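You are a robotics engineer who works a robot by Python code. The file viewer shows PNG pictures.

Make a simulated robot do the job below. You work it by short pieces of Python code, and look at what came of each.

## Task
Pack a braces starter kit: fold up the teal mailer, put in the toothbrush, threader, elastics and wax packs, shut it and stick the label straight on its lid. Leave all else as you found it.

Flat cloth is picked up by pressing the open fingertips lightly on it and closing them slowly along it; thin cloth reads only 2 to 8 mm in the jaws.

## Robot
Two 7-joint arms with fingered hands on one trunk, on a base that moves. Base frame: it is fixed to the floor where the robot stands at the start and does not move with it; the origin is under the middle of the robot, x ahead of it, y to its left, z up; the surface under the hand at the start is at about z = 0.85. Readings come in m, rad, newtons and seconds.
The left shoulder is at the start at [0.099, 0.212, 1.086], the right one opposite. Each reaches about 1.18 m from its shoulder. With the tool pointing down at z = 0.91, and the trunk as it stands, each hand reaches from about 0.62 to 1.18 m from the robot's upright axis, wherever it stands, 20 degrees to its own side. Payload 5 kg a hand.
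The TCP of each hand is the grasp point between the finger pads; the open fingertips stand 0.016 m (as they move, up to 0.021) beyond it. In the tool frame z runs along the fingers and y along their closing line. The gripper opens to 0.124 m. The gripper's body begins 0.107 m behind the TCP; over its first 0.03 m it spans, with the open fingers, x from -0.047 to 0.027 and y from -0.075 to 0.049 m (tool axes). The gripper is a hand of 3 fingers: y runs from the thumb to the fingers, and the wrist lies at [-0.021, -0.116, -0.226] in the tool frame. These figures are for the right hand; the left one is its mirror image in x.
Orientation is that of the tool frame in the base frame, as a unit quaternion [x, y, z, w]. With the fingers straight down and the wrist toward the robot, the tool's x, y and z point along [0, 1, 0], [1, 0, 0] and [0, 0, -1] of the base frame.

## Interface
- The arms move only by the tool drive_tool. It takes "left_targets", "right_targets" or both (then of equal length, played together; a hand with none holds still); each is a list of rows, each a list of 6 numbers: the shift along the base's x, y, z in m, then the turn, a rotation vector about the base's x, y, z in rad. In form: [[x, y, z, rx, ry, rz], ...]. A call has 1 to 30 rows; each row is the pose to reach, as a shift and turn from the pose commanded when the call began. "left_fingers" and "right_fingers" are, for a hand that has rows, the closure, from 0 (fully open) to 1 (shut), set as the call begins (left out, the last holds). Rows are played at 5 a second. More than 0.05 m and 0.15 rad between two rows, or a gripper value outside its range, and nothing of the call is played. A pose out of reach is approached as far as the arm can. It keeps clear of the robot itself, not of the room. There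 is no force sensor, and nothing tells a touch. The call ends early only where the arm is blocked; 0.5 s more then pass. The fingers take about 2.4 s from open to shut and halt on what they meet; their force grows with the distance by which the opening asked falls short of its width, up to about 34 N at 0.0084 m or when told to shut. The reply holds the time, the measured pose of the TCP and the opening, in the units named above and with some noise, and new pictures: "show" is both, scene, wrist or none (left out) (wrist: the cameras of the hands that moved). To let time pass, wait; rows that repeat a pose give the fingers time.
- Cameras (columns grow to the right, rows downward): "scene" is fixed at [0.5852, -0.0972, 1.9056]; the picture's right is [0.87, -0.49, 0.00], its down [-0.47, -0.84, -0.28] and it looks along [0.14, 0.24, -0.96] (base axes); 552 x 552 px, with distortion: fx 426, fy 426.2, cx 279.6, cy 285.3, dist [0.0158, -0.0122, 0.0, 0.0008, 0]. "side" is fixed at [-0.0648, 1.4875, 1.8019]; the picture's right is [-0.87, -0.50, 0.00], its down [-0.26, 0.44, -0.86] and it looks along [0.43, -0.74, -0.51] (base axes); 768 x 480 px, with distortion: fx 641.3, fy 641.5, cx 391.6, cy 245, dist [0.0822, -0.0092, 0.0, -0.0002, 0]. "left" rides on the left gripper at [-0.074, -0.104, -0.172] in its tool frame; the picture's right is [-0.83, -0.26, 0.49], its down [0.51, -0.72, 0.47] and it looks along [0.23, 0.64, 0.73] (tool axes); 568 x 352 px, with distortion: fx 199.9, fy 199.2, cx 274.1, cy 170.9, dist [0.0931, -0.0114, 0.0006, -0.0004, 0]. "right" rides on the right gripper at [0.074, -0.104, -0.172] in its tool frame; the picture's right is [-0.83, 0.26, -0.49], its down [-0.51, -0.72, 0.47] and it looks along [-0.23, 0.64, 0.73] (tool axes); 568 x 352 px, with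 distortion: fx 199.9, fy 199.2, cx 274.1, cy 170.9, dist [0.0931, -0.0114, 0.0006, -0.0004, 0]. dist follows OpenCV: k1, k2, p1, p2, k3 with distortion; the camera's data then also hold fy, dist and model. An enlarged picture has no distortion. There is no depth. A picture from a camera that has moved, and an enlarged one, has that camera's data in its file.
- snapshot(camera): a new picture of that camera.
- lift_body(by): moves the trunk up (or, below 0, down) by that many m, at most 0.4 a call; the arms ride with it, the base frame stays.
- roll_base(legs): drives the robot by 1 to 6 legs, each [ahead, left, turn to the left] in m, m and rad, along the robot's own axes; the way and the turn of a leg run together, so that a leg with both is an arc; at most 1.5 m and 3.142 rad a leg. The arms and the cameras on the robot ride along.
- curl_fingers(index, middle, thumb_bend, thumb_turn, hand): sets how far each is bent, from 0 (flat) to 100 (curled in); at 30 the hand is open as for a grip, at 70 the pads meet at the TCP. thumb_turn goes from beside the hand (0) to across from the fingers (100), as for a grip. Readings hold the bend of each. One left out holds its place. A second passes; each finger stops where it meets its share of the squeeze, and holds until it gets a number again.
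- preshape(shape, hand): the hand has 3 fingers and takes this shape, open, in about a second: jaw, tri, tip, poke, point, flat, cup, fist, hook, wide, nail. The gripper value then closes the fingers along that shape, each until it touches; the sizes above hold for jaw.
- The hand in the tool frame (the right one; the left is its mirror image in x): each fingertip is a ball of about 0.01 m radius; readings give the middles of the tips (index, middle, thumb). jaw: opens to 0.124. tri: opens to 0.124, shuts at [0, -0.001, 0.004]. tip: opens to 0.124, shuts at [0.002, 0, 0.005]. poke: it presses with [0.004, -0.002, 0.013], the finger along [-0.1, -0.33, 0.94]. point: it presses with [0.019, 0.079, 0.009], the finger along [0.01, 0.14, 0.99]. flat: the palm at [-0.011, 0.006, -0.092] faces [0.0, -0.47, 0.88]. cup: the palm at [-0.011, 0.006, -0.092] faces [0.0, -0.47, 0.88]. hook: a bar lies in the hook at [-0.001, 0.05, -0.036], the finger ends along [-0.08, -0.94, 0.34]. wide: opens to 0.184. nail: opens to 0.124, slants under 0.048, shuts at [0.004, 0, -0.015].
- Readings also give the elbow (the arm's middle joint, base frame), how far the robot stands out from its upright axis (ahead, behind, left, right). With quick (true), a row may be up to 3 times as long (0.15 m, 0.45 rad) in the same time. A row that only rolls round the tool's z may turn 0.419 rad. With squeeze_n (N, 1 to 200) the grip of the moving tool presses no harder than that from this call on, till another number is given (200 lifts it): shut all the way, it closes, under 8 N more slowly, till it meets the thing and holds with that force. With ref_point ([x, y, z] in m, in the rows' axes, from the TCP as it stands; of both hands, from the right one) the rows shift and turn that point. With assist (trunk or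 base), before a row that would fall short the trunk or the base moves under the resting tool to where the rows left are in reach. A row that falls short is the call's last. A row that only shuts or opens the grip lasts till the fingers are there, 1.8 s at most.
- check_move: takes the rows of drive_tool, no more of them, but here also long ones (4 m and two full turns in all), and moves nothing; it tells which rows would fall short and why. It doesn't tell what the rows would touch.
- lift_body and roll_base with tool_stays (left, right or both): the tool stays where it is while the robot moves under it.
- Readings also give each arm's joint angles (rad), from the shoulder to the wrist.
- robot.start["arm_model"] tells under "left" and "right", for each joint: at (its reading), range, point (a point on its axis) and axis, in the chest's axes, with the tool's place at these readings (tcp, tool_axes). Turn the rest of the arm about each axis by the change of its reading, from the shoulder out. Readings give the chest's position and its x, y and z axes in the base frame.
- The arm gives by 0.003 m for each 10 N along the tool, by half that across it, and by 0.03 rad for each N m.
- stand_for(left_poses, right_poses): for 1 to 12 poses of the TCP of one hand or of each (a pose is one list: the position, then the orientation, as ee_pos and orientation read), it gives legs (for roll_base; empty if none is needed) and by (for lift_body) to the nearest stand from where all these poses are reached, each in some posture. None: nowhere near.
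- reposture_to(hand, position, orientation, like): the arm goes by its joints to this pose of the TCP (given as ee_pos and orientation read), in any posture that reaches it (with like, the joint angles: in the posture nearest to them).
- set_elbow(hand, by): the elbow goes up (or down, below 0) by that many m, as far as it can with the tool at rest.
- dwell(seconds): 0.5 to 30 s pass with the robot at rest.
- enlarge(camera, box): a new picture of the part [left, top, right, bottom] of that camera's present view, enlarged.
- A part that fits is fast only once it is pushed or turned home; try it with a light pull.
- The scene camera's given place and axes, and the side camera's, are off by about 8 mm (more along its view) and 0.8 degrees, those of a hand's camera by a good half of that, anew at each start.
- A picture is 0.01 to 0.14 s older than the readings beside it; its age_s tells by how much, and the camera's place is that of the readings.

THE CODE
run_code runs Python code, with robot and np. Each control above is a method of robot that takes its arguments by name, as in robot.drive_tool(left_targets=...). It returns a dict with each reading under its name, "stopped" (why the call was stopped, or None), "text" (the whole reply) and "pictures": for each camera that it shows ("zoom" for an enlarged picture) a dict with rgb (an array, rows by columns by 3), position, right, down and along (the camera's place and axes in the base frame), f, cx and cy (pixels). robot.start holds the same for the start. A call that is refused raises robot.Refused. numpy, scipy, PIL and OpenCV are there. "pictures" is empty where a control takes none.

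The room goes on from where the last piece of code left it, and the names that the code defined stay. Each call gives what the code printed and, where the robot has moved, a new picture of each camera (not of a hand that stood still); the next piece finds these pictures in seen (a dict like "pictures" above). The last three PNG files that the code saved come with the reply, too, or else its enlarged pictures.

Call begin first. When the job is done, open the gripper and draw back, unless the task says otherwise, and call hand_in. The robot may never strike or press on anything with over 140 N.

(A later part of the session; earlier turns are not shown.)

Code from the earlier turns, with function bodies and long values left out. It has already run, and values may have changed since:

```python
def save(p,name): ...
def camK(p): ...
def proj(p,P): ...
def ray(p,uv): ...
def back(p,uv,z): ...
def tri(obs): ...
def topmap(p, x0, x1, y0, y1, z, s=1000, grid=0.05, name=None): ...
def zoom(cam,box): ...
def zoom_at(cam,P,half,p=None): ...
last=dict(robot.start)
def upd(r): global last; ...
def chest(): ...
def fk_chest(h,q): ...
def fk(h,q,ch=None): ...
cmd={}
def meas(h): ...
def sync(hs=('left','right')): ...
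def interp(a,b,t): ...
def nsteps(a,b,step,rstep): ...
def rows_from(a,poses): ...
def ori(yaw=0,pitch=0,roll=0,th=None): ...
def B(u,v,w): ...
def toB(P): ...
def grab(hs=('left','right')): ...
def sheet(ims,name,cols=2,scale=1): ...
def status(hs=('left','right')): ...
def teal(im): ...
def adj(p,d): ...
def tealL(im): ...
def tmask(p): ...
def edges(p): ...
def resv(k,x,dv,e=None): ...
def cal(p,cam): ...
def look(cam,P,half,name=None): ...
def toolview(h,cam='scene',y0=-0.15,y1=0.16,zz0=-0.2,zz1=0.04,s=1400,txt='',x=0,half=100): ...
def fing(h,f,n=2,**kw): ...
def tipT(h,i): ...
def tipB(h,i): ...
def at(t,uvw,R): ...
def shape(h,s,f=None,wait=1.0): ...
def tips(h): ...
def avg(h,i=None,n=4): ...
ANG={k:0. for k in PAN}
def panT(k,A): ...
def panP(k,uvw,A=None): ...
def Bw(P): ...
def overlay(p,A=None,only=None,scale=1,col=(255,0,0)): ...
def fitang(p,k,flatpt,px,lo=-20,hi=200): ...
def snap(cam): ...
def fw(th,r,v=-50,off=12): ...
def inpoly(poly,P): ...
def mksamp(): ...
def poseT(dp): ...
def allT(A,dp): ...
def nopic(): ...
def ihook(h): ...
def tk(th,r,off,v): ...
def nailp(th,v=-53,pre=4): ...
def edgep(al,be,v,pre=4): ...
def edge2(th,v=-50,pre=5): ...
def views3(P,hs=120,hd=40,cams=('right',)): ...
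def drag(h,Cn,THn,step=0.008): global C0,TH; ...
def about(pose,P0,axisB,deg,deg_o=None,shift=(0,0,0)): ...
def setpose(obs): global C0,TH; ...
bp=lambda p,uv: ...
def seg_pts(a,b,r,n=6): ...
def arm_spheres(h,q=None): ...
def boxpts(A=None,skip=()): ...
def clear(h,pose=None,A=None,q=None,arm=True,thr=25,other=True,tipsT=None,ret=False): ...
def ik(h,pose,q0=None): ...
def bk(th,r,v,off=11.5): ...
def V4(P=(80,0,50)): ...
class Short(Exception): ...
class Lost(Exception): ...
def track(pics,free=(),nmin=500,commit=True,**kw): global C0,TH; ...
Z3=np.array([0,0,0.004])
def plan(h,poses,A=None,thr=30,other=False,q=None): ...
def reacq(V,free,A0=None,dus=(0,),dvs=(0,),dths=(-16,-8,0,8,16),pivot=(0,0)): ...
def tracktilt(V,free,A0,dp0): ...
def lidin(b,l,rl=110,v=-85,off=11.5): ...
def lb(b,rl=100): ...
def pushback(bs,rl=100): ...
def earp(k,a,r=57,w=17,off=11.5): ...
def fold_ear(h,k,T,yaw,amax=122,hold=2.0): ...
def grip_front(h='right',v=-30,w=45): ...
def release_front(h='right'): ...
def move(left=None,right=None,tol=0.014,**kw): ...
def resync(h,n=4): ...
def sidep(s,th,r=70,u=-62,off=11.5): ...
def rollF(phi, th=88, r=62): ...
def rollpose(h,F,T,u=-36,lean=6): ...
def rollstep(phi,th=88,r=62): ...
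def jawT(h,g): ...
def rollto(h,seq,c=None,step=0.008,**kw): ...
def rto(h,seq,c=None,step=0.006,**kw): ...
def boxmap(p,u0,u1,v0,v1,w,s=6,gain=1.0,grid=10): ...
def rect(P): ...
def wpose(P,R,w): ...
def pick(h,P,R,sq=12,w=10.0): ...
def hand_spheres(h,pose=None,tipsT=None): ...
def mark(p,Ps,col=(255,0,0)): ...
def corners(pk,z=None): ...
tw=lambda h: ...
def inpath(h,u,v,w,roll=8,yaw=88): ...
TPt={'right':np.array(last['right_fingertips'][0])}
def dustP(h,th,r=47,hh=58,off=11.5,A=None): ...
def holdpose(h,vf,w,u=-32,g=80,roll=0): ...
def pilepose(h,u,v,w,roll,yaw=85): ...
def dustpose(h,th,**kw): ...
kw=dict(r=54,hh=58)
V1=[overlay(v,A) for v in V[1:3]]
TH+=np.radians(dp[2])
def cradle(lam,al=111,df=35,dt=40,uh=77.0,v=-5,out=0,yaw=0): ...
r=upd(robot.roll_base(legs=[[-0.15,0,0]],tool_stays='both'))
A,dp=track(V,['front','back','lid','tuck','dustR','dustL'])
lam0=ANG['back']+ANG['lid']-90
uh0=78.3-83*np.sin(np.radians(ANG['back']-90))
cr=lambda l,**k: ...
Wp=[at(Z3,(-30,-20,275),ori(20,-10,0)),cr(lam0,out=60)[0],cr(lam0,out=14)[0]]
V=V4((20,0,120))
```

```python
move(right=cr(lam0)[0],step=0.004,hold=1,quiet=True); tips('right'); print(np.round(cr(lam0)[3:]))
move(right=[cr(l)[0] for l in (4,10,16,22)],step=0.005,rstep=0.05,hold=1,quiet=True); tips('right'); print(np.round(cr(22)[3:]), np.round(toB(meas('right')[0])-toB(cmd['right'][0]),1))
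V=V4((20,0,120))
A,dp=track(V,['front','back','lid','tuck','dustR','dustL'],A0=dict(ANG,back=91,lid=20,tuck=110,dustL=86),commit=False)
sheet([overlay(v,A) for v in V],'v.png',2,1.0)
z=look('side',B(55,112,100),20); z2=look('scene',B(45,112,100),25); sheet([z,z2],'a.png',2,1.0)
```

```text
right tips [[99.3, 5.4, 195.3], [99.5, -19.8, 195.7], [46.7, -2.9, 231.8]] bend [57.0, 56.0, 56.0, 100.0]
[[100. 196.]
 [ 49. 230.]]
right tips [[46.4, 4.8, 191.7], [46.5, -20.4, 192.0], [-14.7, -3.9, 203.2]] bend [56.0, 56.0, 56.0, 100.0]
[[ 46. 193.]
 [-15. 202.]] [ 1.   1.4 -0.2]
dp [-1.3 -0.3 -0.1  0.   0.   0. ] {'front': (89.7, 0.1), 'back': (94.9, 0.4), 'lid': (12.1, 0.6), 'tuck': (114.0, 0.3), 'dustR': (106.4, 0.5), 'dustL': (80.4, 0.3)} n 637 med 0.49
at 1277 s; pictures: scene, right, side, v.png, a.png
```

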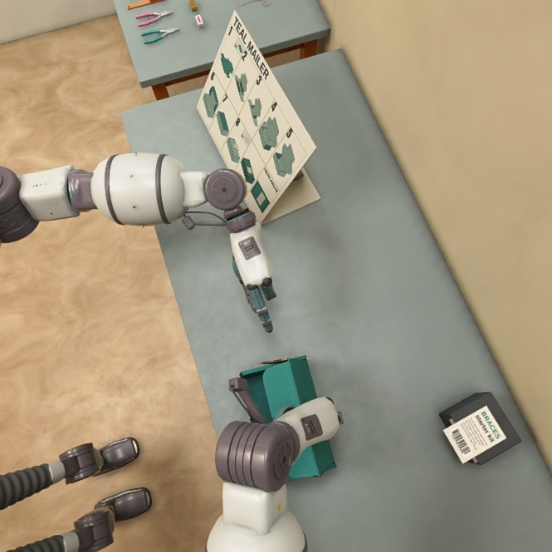

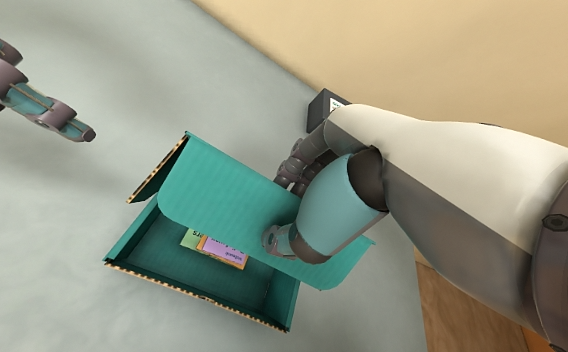

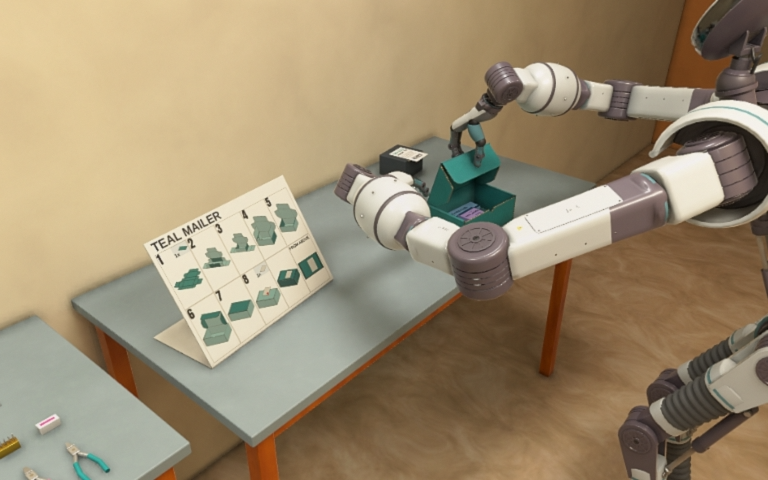

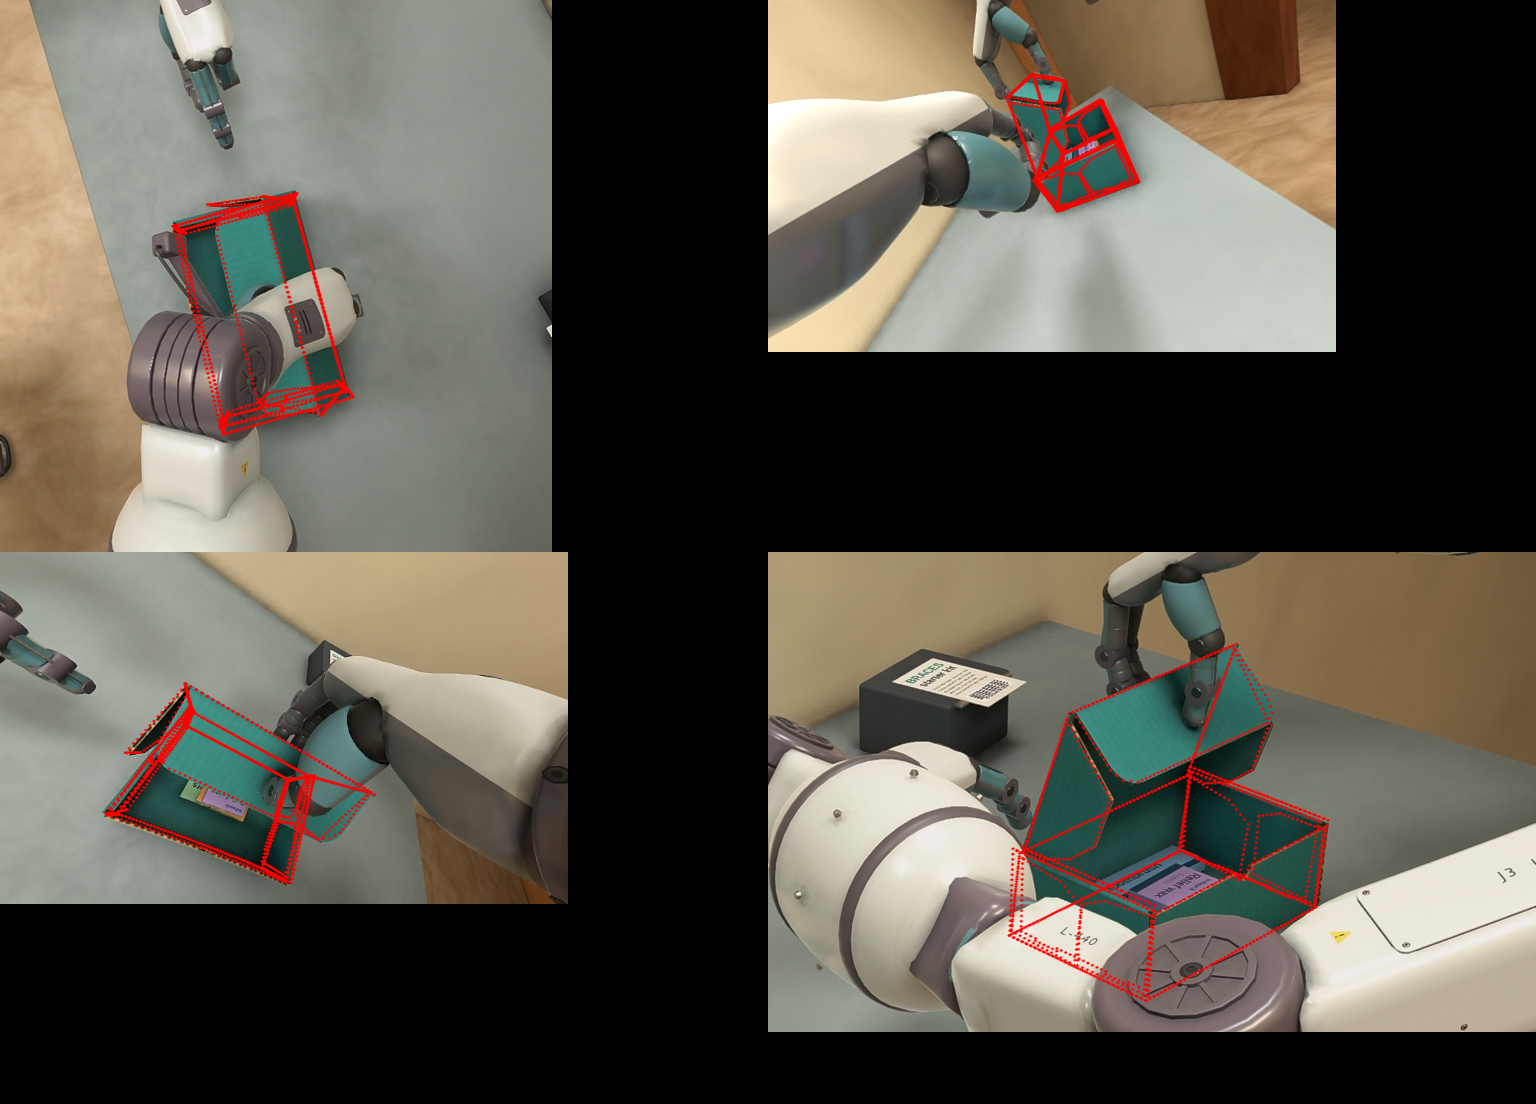

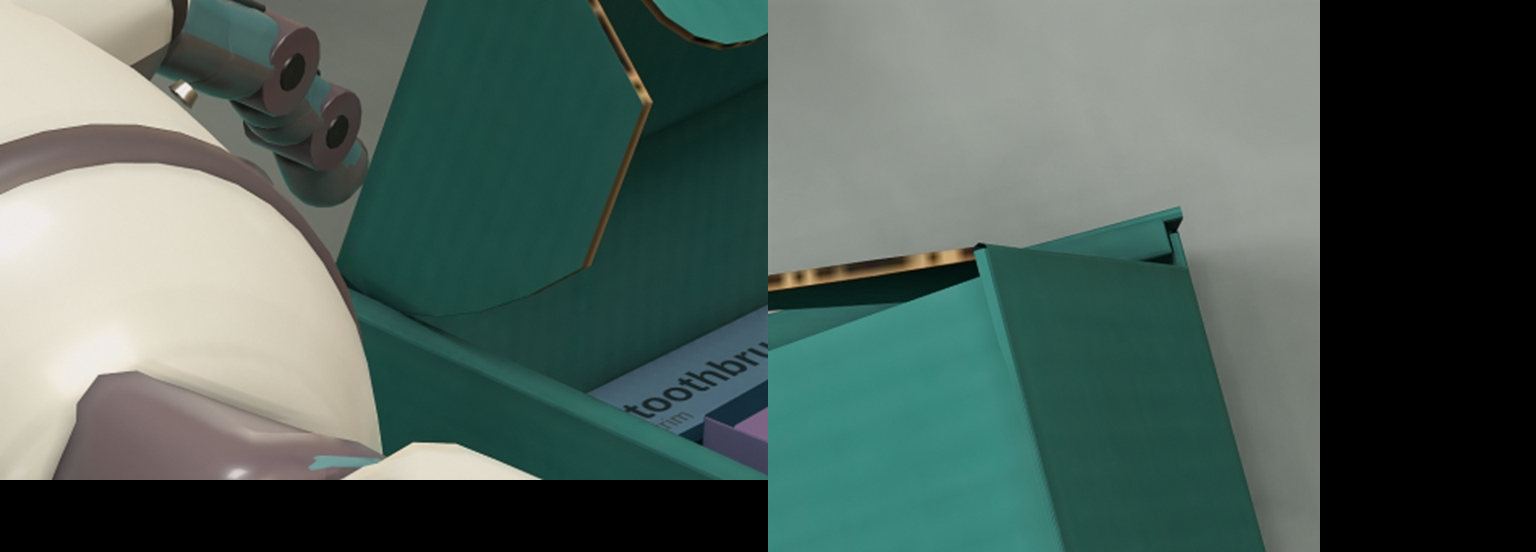

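```python
C0=B(dp[0],dp[1],0); TH+=np.radians(dp[2]); ANG.update(A)
cr=lambda l,**k:cradle(l,**{'uh':71.5,'al':113,**k})
print(np.round(cr(18)[3:]),cr(18)[1])
move(right=[cr(l)[0] for l in (20,24)],step=0.003,rstep=0.03,hold=2,quiet=True); tips('right'); print(np.round(cr(24)[3:]), np.round(toB(meas('right')[0])-toB(cmd['right'][0]),1))
V=V4((20,0,120))
A,dp=track(V,['back','lid','tuck','dustR','dustL'],A0=dict(ANG,lid=18,dustL=84),commit=False)
sheet([overlay(v,A) for v in V],'v.png',2,1.0)
z=look('side',B(55,112,100),20); z2=look('scene',B(45,112,100),25); sheet([z,z2],'a.png',2,1.0)
```

```text
[[ 48. 195.]
 [-12. 207.]] 60.71797177048083
right tips [[34.8, 4.8, 190.7], [34.9, -20.3, 190.8], [-25.4, -4.7, 198.0]] bend [57.0, 56.0, 57.0, 100.0]
[[ 36. 192.]
 [-24. 198.]] [-1.   0.4 -0.1]
dp [-4.  -0.4 -0.4  0.   0.   0. ] {'back': (92.4, 0.3), 'lid': (20.2, 0.5), 'tuck': (111.3, 0.4), 'dustR': (105.8, 0.5), 'dustL': (85.2, 0.3)} n 584 med 0.84
at 1279 s; pictures: scene, right, side, v.png, a.png
```

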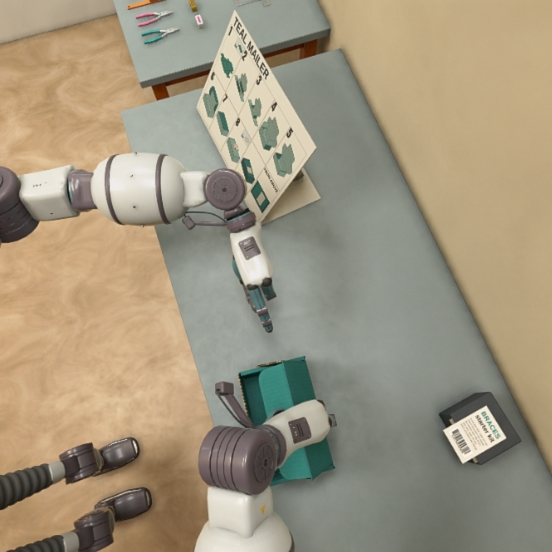

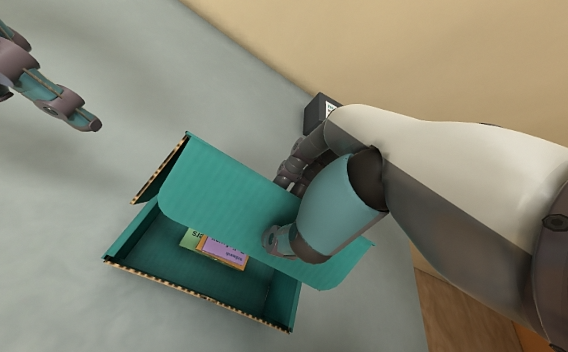

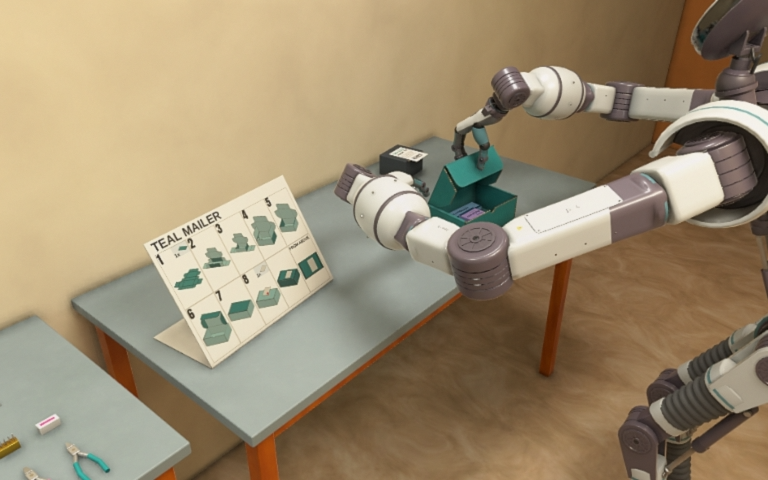

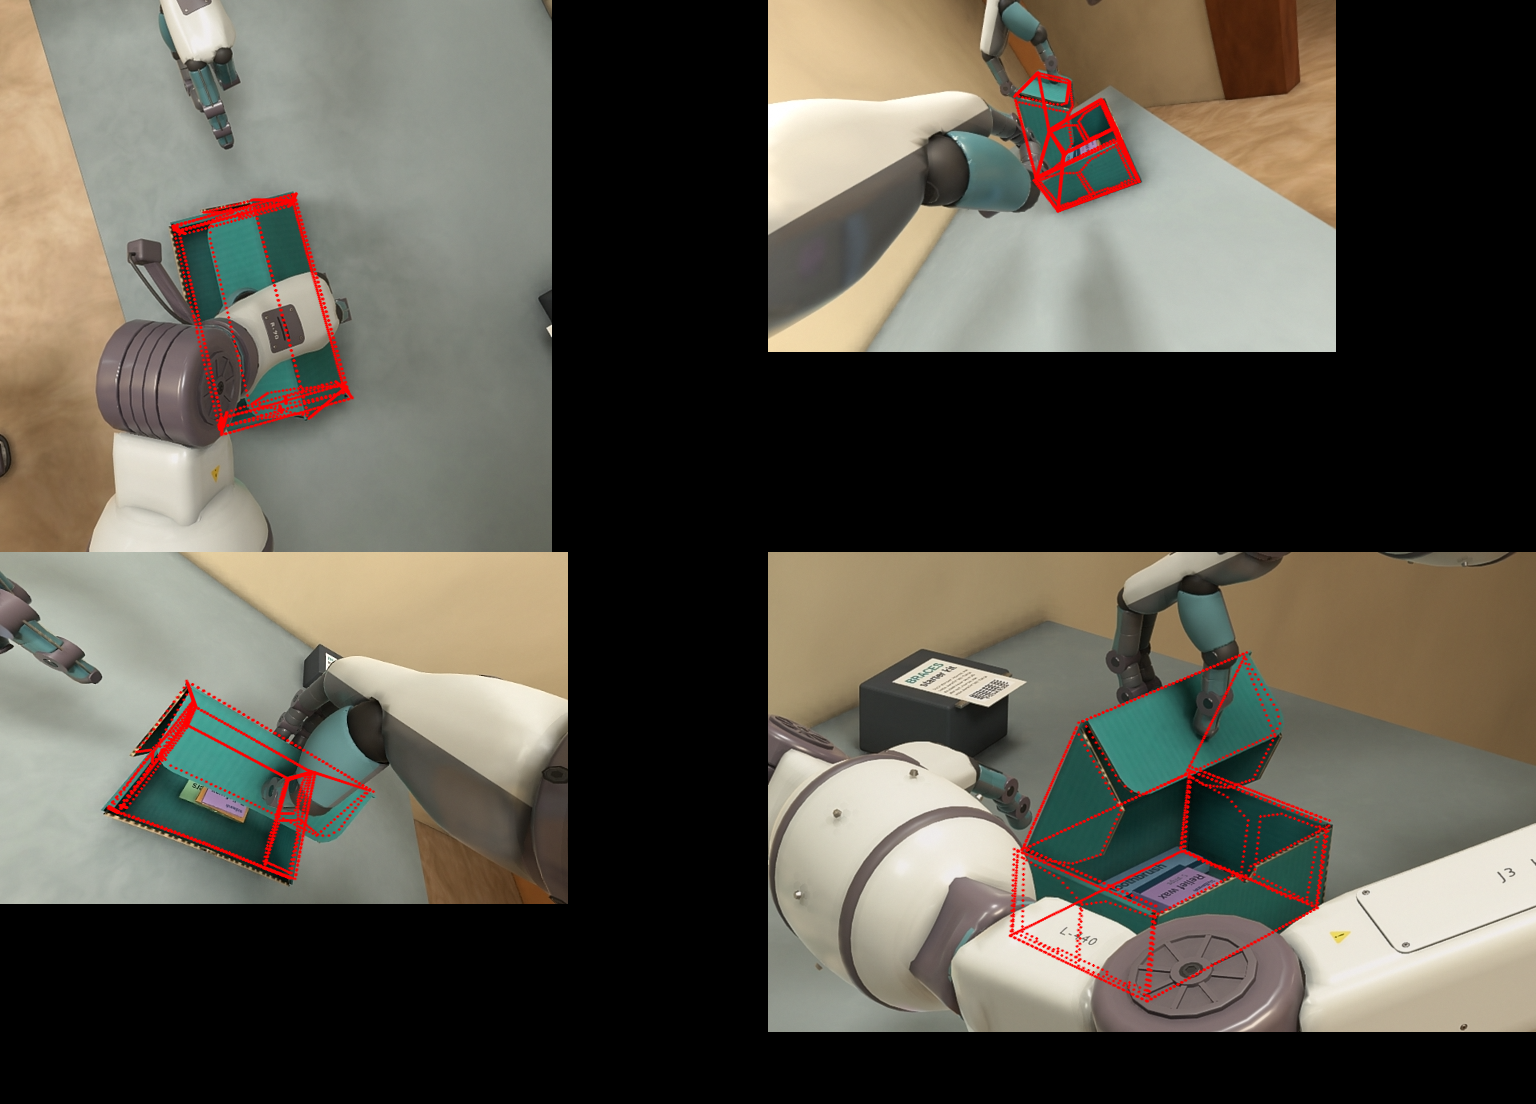

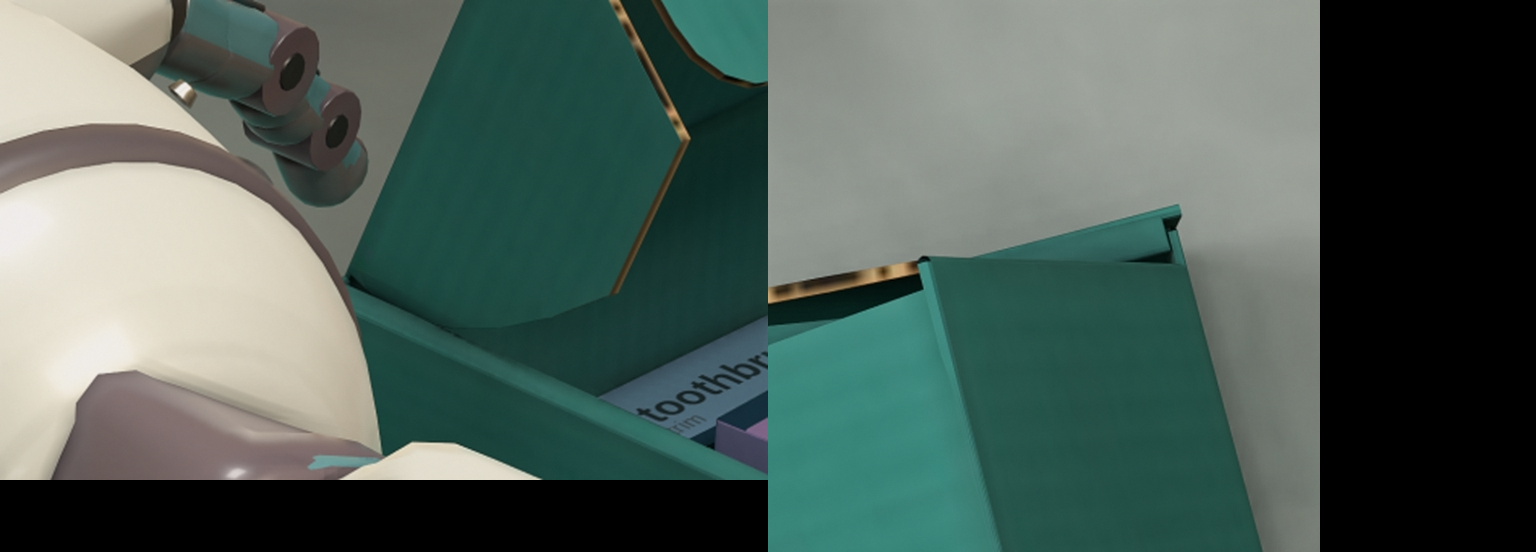

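```python
C0=B(-1.5,0,0)
move(right=[cr(l)[0] for l in (31,38)],step=0.004,rstep=0.04,hold=1,quiet=True); tips('right'); print(np.round(cr(38)[3:]))
V=V4((0,0,100))
A,dp=track(V,['front','back','lid','tuck','dustL'],A0=dict(ANG,back=94,lid=33,dustL=87),commit=False)
if abs(dp[0])<6:
    move(right=[cr(l)[0] for l in (46,54)],step=0.004,rstep=0.04,hold=1,quiet=True); tips('right'); print(np.round(cr(54)[3:]))
    V=V4((0,0,100))
    A,dp=track(V,['front','back','lid','tuck','dustL'],A0=dict(ANG,back=94,lid=49,dustL=88),commit=False)
sheet([overlay(v,A) for v in V],'v.png',2,1.0)
z=look('side',B(-30,80,100),30); z2=look('right',B(-70,60,90),90); z3=look('left',B(-70,60,90),50); sheet([z,z2,z3],'a.png',2,1.0)
```

```text
right tips [[12.3, 4.9, 177.5], [11.2, -20.0, 178.6], [-51.4, -5.0, 170.1]] bend [56.0, 57.0, 57.0, 100.0]
[[ 11. 180.]
 [-49. 171.]]
dp [-5.1  1.6 -0.4  0.   0.   0. ] {'front': (88.2, 0.1), 'back': (93.5, 0.2), 'lid': (32.7, 0.3), 'tuck': (113.2, 0.3), 'dustL': (92.0, 0.4)} n 604 med 0.8
right tips [[-12.1, 6.1, 156.5], [-13.4, -18.8, 157.3], [-71.4, -3.8, 132.1]] bend [56.0, 56.0, 57.0, 100.0]
[[-13. 160.]
 [-68. 135.]]
dp [-6.   1.6 -0.7  0.   0.   0. ] {'front': (91.0, 0.1), 'back': (93.6, 0.2), 'lid': (49.8, 0.3), 'tuck': (116.6, 0.4), 'dustL': (92.5, 0.3)} n 528 med 0.6
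at 1284 s; pictures: scene, right, side, v.png, a.png
```

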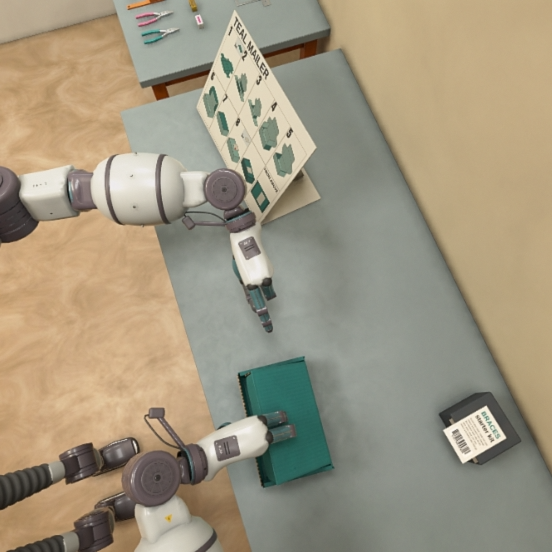

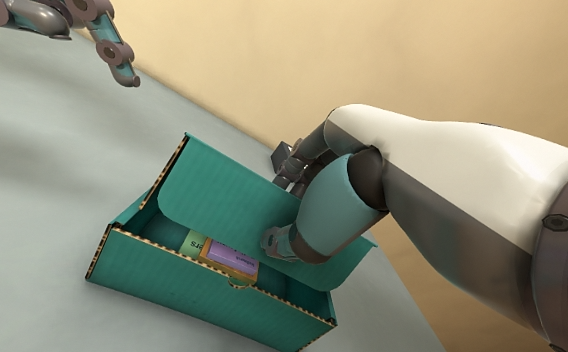

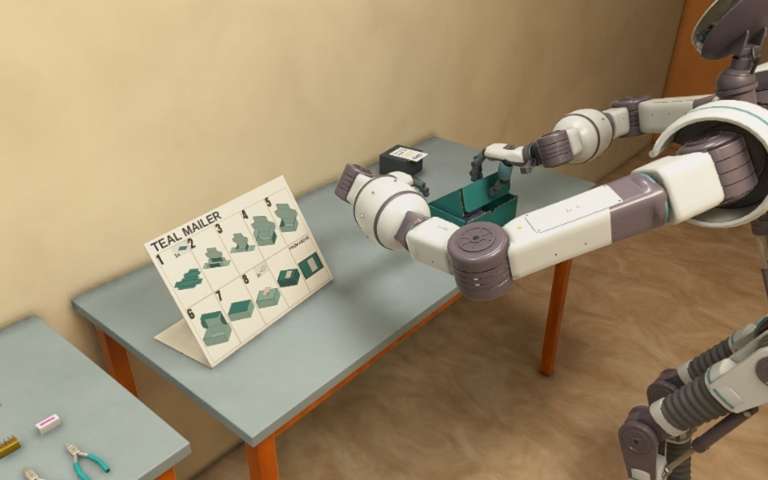

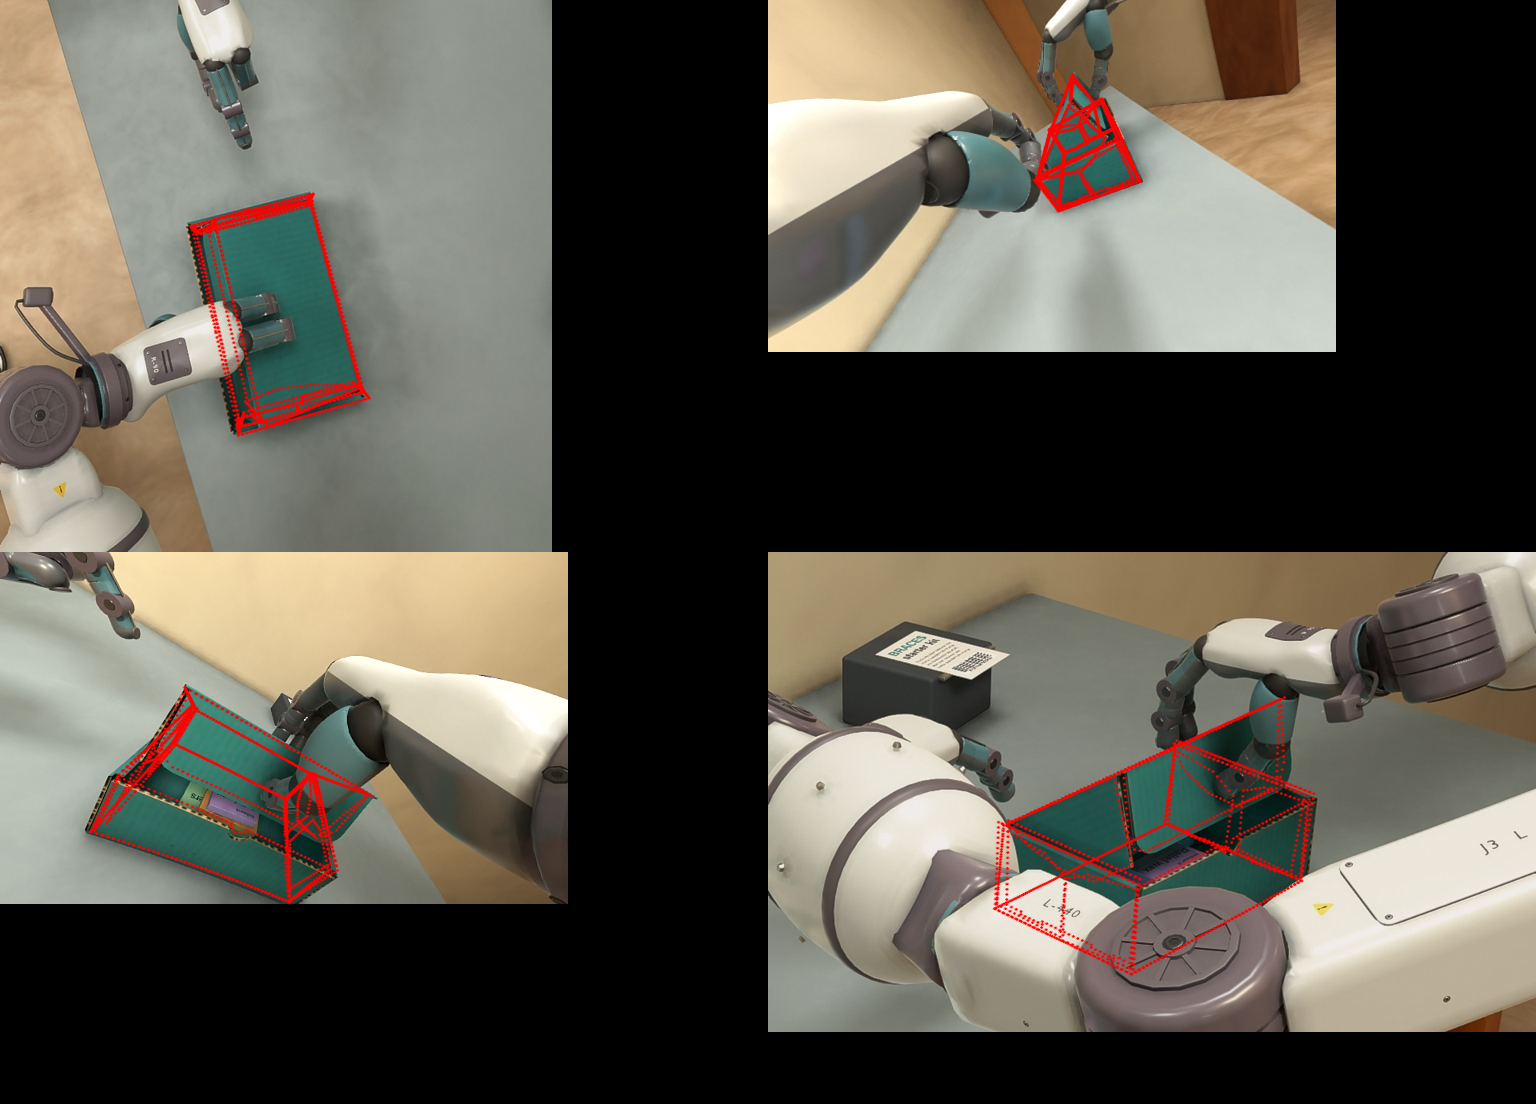

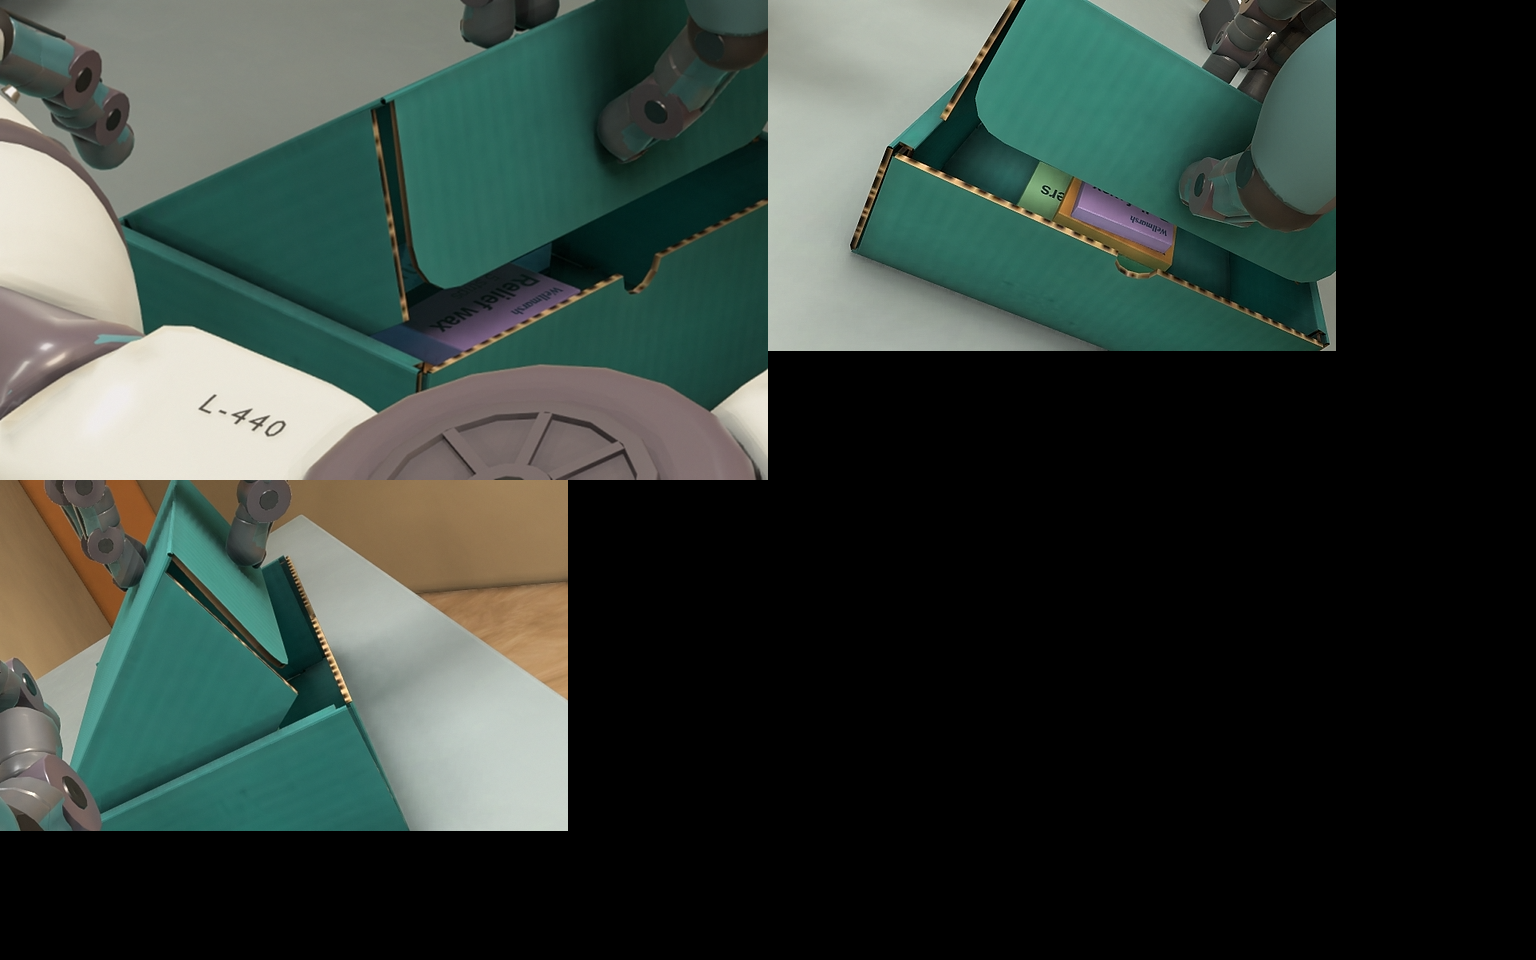

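```python
C0=B(dp[0],dp[1],0); TH+=np.radians(dp[2]); ANG.update(A); ANG['front']=89
cr=lambda l,**k:cradle(l,**{'uh':74.5,'al':113,**k})
move(right=[cr(l)[0] for l in (58,62,66)],step=0.004,rstep=0.04,hold=1,quiet=True); tips('right'); print(np.round(cr(66)[3:]))
upd(robot.curl_fingers(thumb_bend=30,hand='right')); upd(robot.dwell(seconds=0.5)); tips('right')
V=V4((0,0,100))
A,dp=track(V,['back','lid','tuck'],A0=dict(ANG,lid=62,tuck=106),commit=False)
z=look('side',B(-30,80,100),30); z2=look('right',B(-70,60,90),90); z3=look('left',B(-70,60,90),50); sheet([z,z2,z3,V[0]],'a.png',2,1.0)
```

```text
right tips [[-20.9, 5.5, 139.5], [-22.1, -19.8, 140.9], [-73.6, -4.3, 103.0]] bend [56.0, 56.0, 57.0, 100.0]
[[-23. 141.]
 [-72. 105.]]
right tips [[-20.8, 5.5, 139.5], [-20.2, -20.0, 139.9], [-107.2, -12.0, 81.4]] bend [55.0, 55.0, 30.0, 100.0]
dp [-7.7 -1.6  4.4  0.   0.   0. ] {'back': (99.0, 0.3), 'lid': (50.3, 0.3), 'tuck': (108.8, 0.3)} n 441 med 0.61
at 1288 s; pictures: scene, right, side, a.png
```

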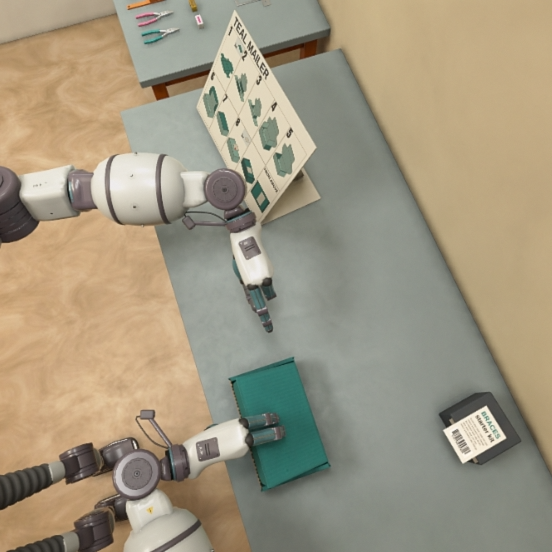

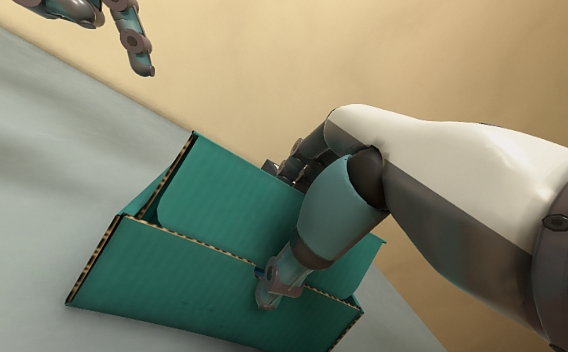

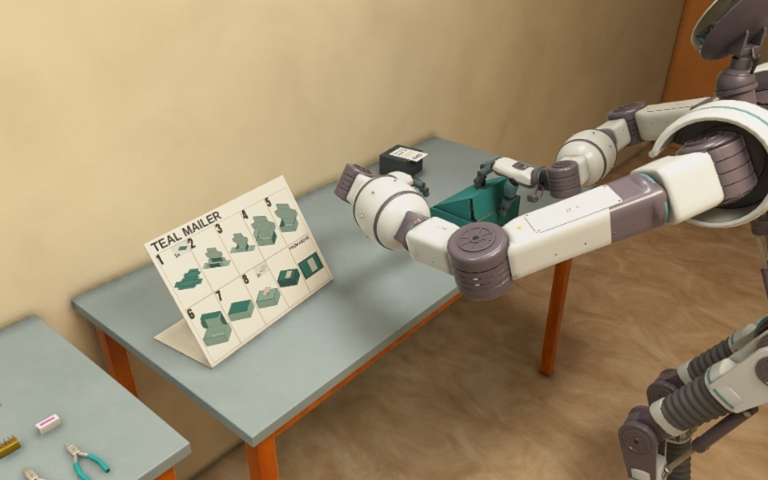

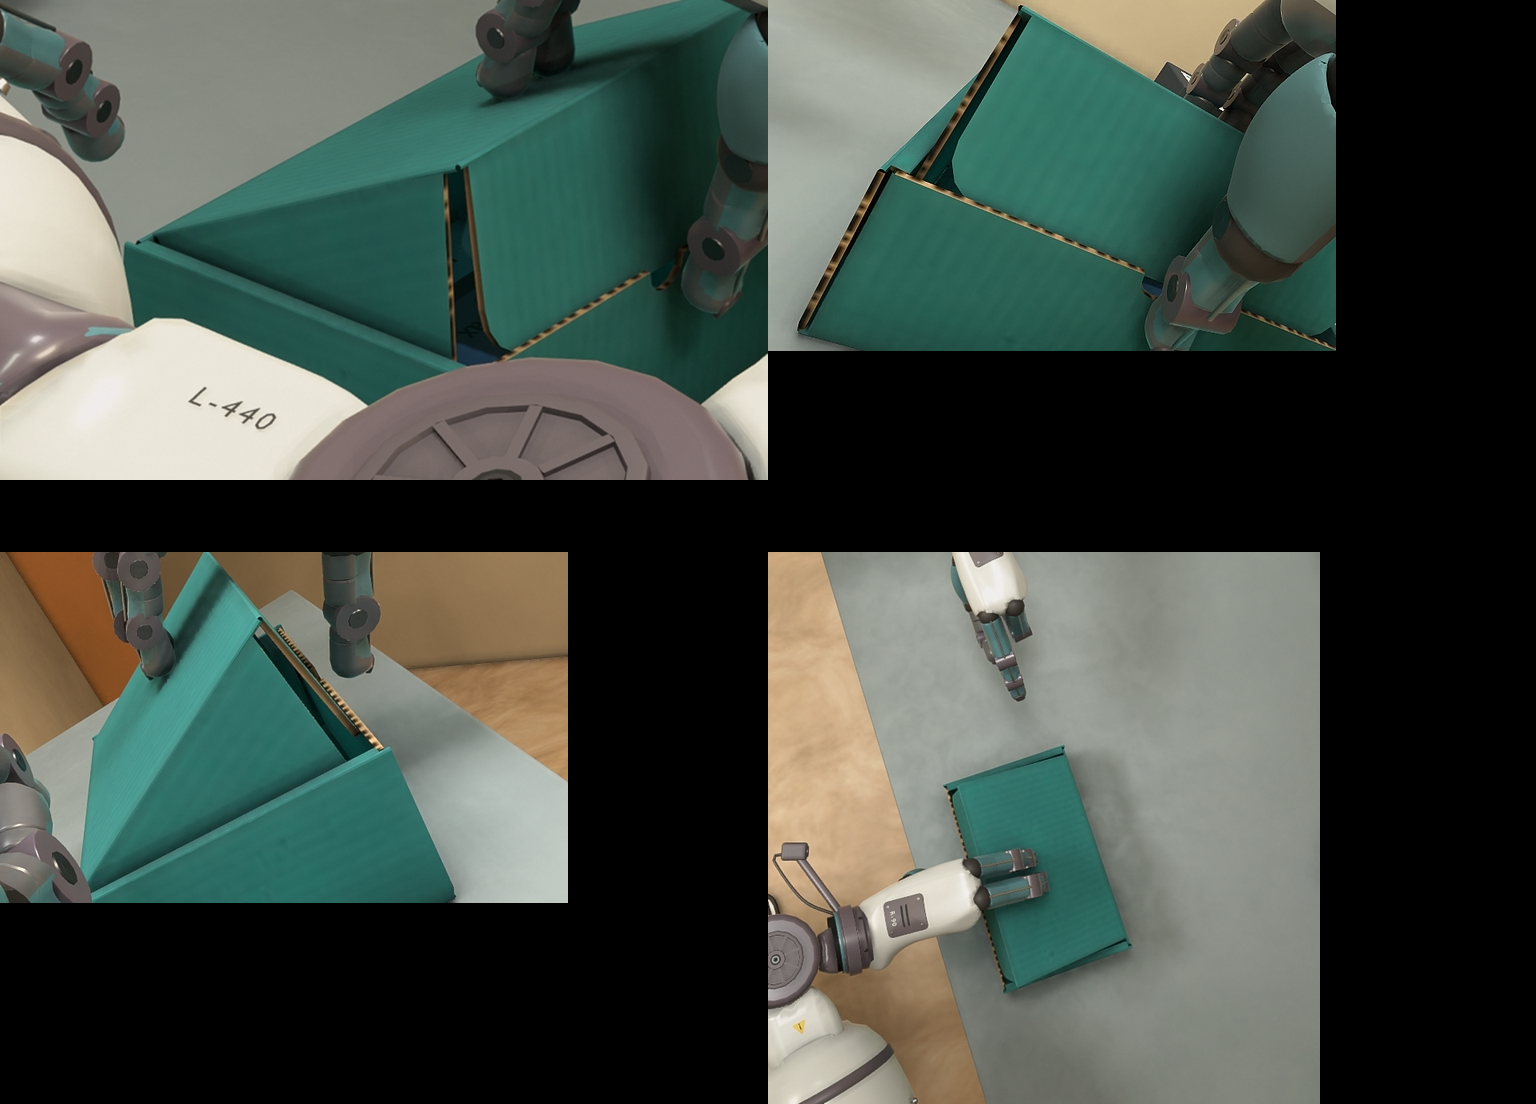

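```python
V=V4((0,0,80))+[z,z3]
for du in (-10,-15):
    A,dp=track(V,['front','back','lid','tuck'],A0=dict(ANG,back=93,lid=57,tuck=106,front=88,dustL=90),commit=False,dp0=np.array([du,-1,4,0,0,0.]))
C0=B(dp[0],dp[1],0); TH+=np.radians(dp[2]); ANG.update(A); ANG['dustL']=90
tips('right')
sheet([overlay(v,only=['front','back','lid','tuck','sideL','topL','topR']) for v in V],'a.png',2,1.0)
```

```text
dp [-14.   -1.2   5.    0.    0.    0. ] {'front': (95.7, 0.1), 'back': (93.0, 0.2), 'lid': (56.9, 0.3), 'tuck': (106.8, 0.3)} n 699 med 0.62
dp [-14.   -1.2   5.    0.    0.    0. ] {'front': (95.7, 0.1), 'back': (93.0, 0.2), 'lid': (56.9, 0.3), 'tuck': (106.8, 0.3)} n 699 med 0.62
right tips [[-6.2, 7.3, 139.5], [-7.8, -18.2, 139.9], [-93.8, -2.6, 81.4]] bend [55.0, 55.0, 30.0, 100.0]
at 1288 s; pictures: a.png
```

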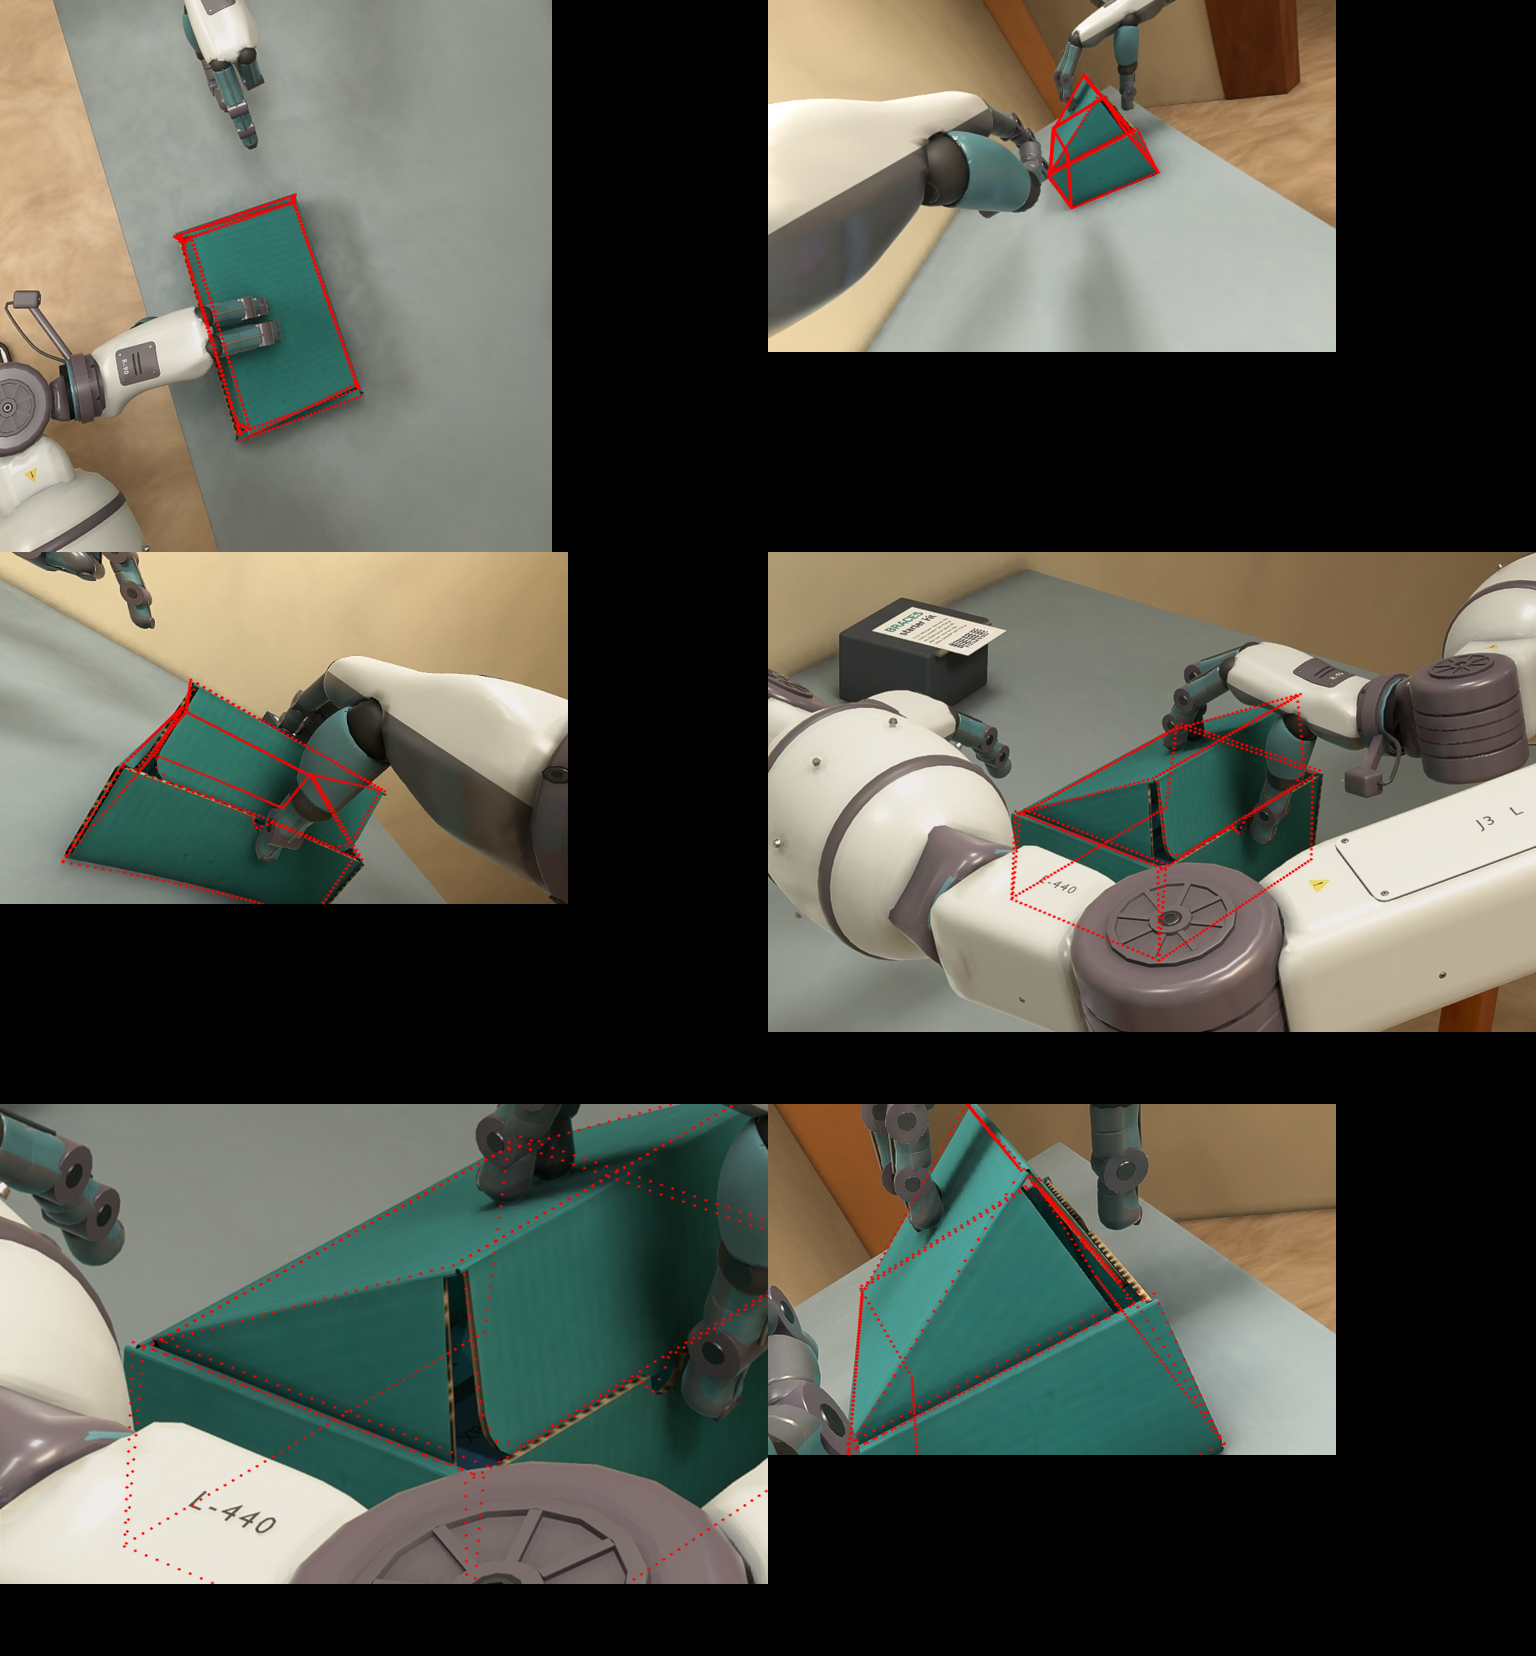

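```python
ANG['front']=88
fR=(np.array(last['right_fingertips'][0])+np.array(last['right_fingertips'][1]))/2
def lidpose(lam,d=98,pt=25,uh=74,v=-5,yaw=-2):
    l=np.radians(lam); F=np.array([uh,84.5])+d*np.array([-np.sin(l),np.cos(l)])+11.5*np.array([np.cos(l),np.sin(l)])
    return at(fR,(F[0],v,F[1]),ori(yaw,pt,0))
print(np.round(toB(lidpose(62,pt=35)[0]+lidpose(62,pt=35)[1].apply(fR))))
move(right=[lidpose(66,pt=33,yaw=-4),lidpose(72,pt=30),lidpose(78,pt=27)],step=0.004,rstep=0.04,hold=1,quiet=True); tips('right'); print(np.round(toB(meas('right')[0])-toB(cmd['right'][0]),1))
V=V4((0,0,80))
A,dp=track(V,['back','lid','tuck'],A0=dict(ANG,lid=75),commit=False)
z=look('side',B(-30,80,80),30); z2=look('right',B(-70,60,80),90); z3=look('left',B(-50,60,80),50); sheet([z,z2,z3,V[0]],'a.png',2,1.0)
```

```text
[ -7.  -5. 141.]
right tips [[-18.0, 7.9, 114.9], [-17.3, -16.9, 116.9], [-110.8, -6.5, 73.0]] bend [55.0, 54.0, 33.0, 100.0]
[ 1.2  0.1 -0.8]
dp [-1.9  1.1 -0.1  0.   0.   0. ] {'back': (92.8, 0.3), 'lid': (75.2, 0.5), 'tuck': (106.8, 1.3)} n 271 med 0.8
at 1290 s; pictures: scene, right, side, a.png
```

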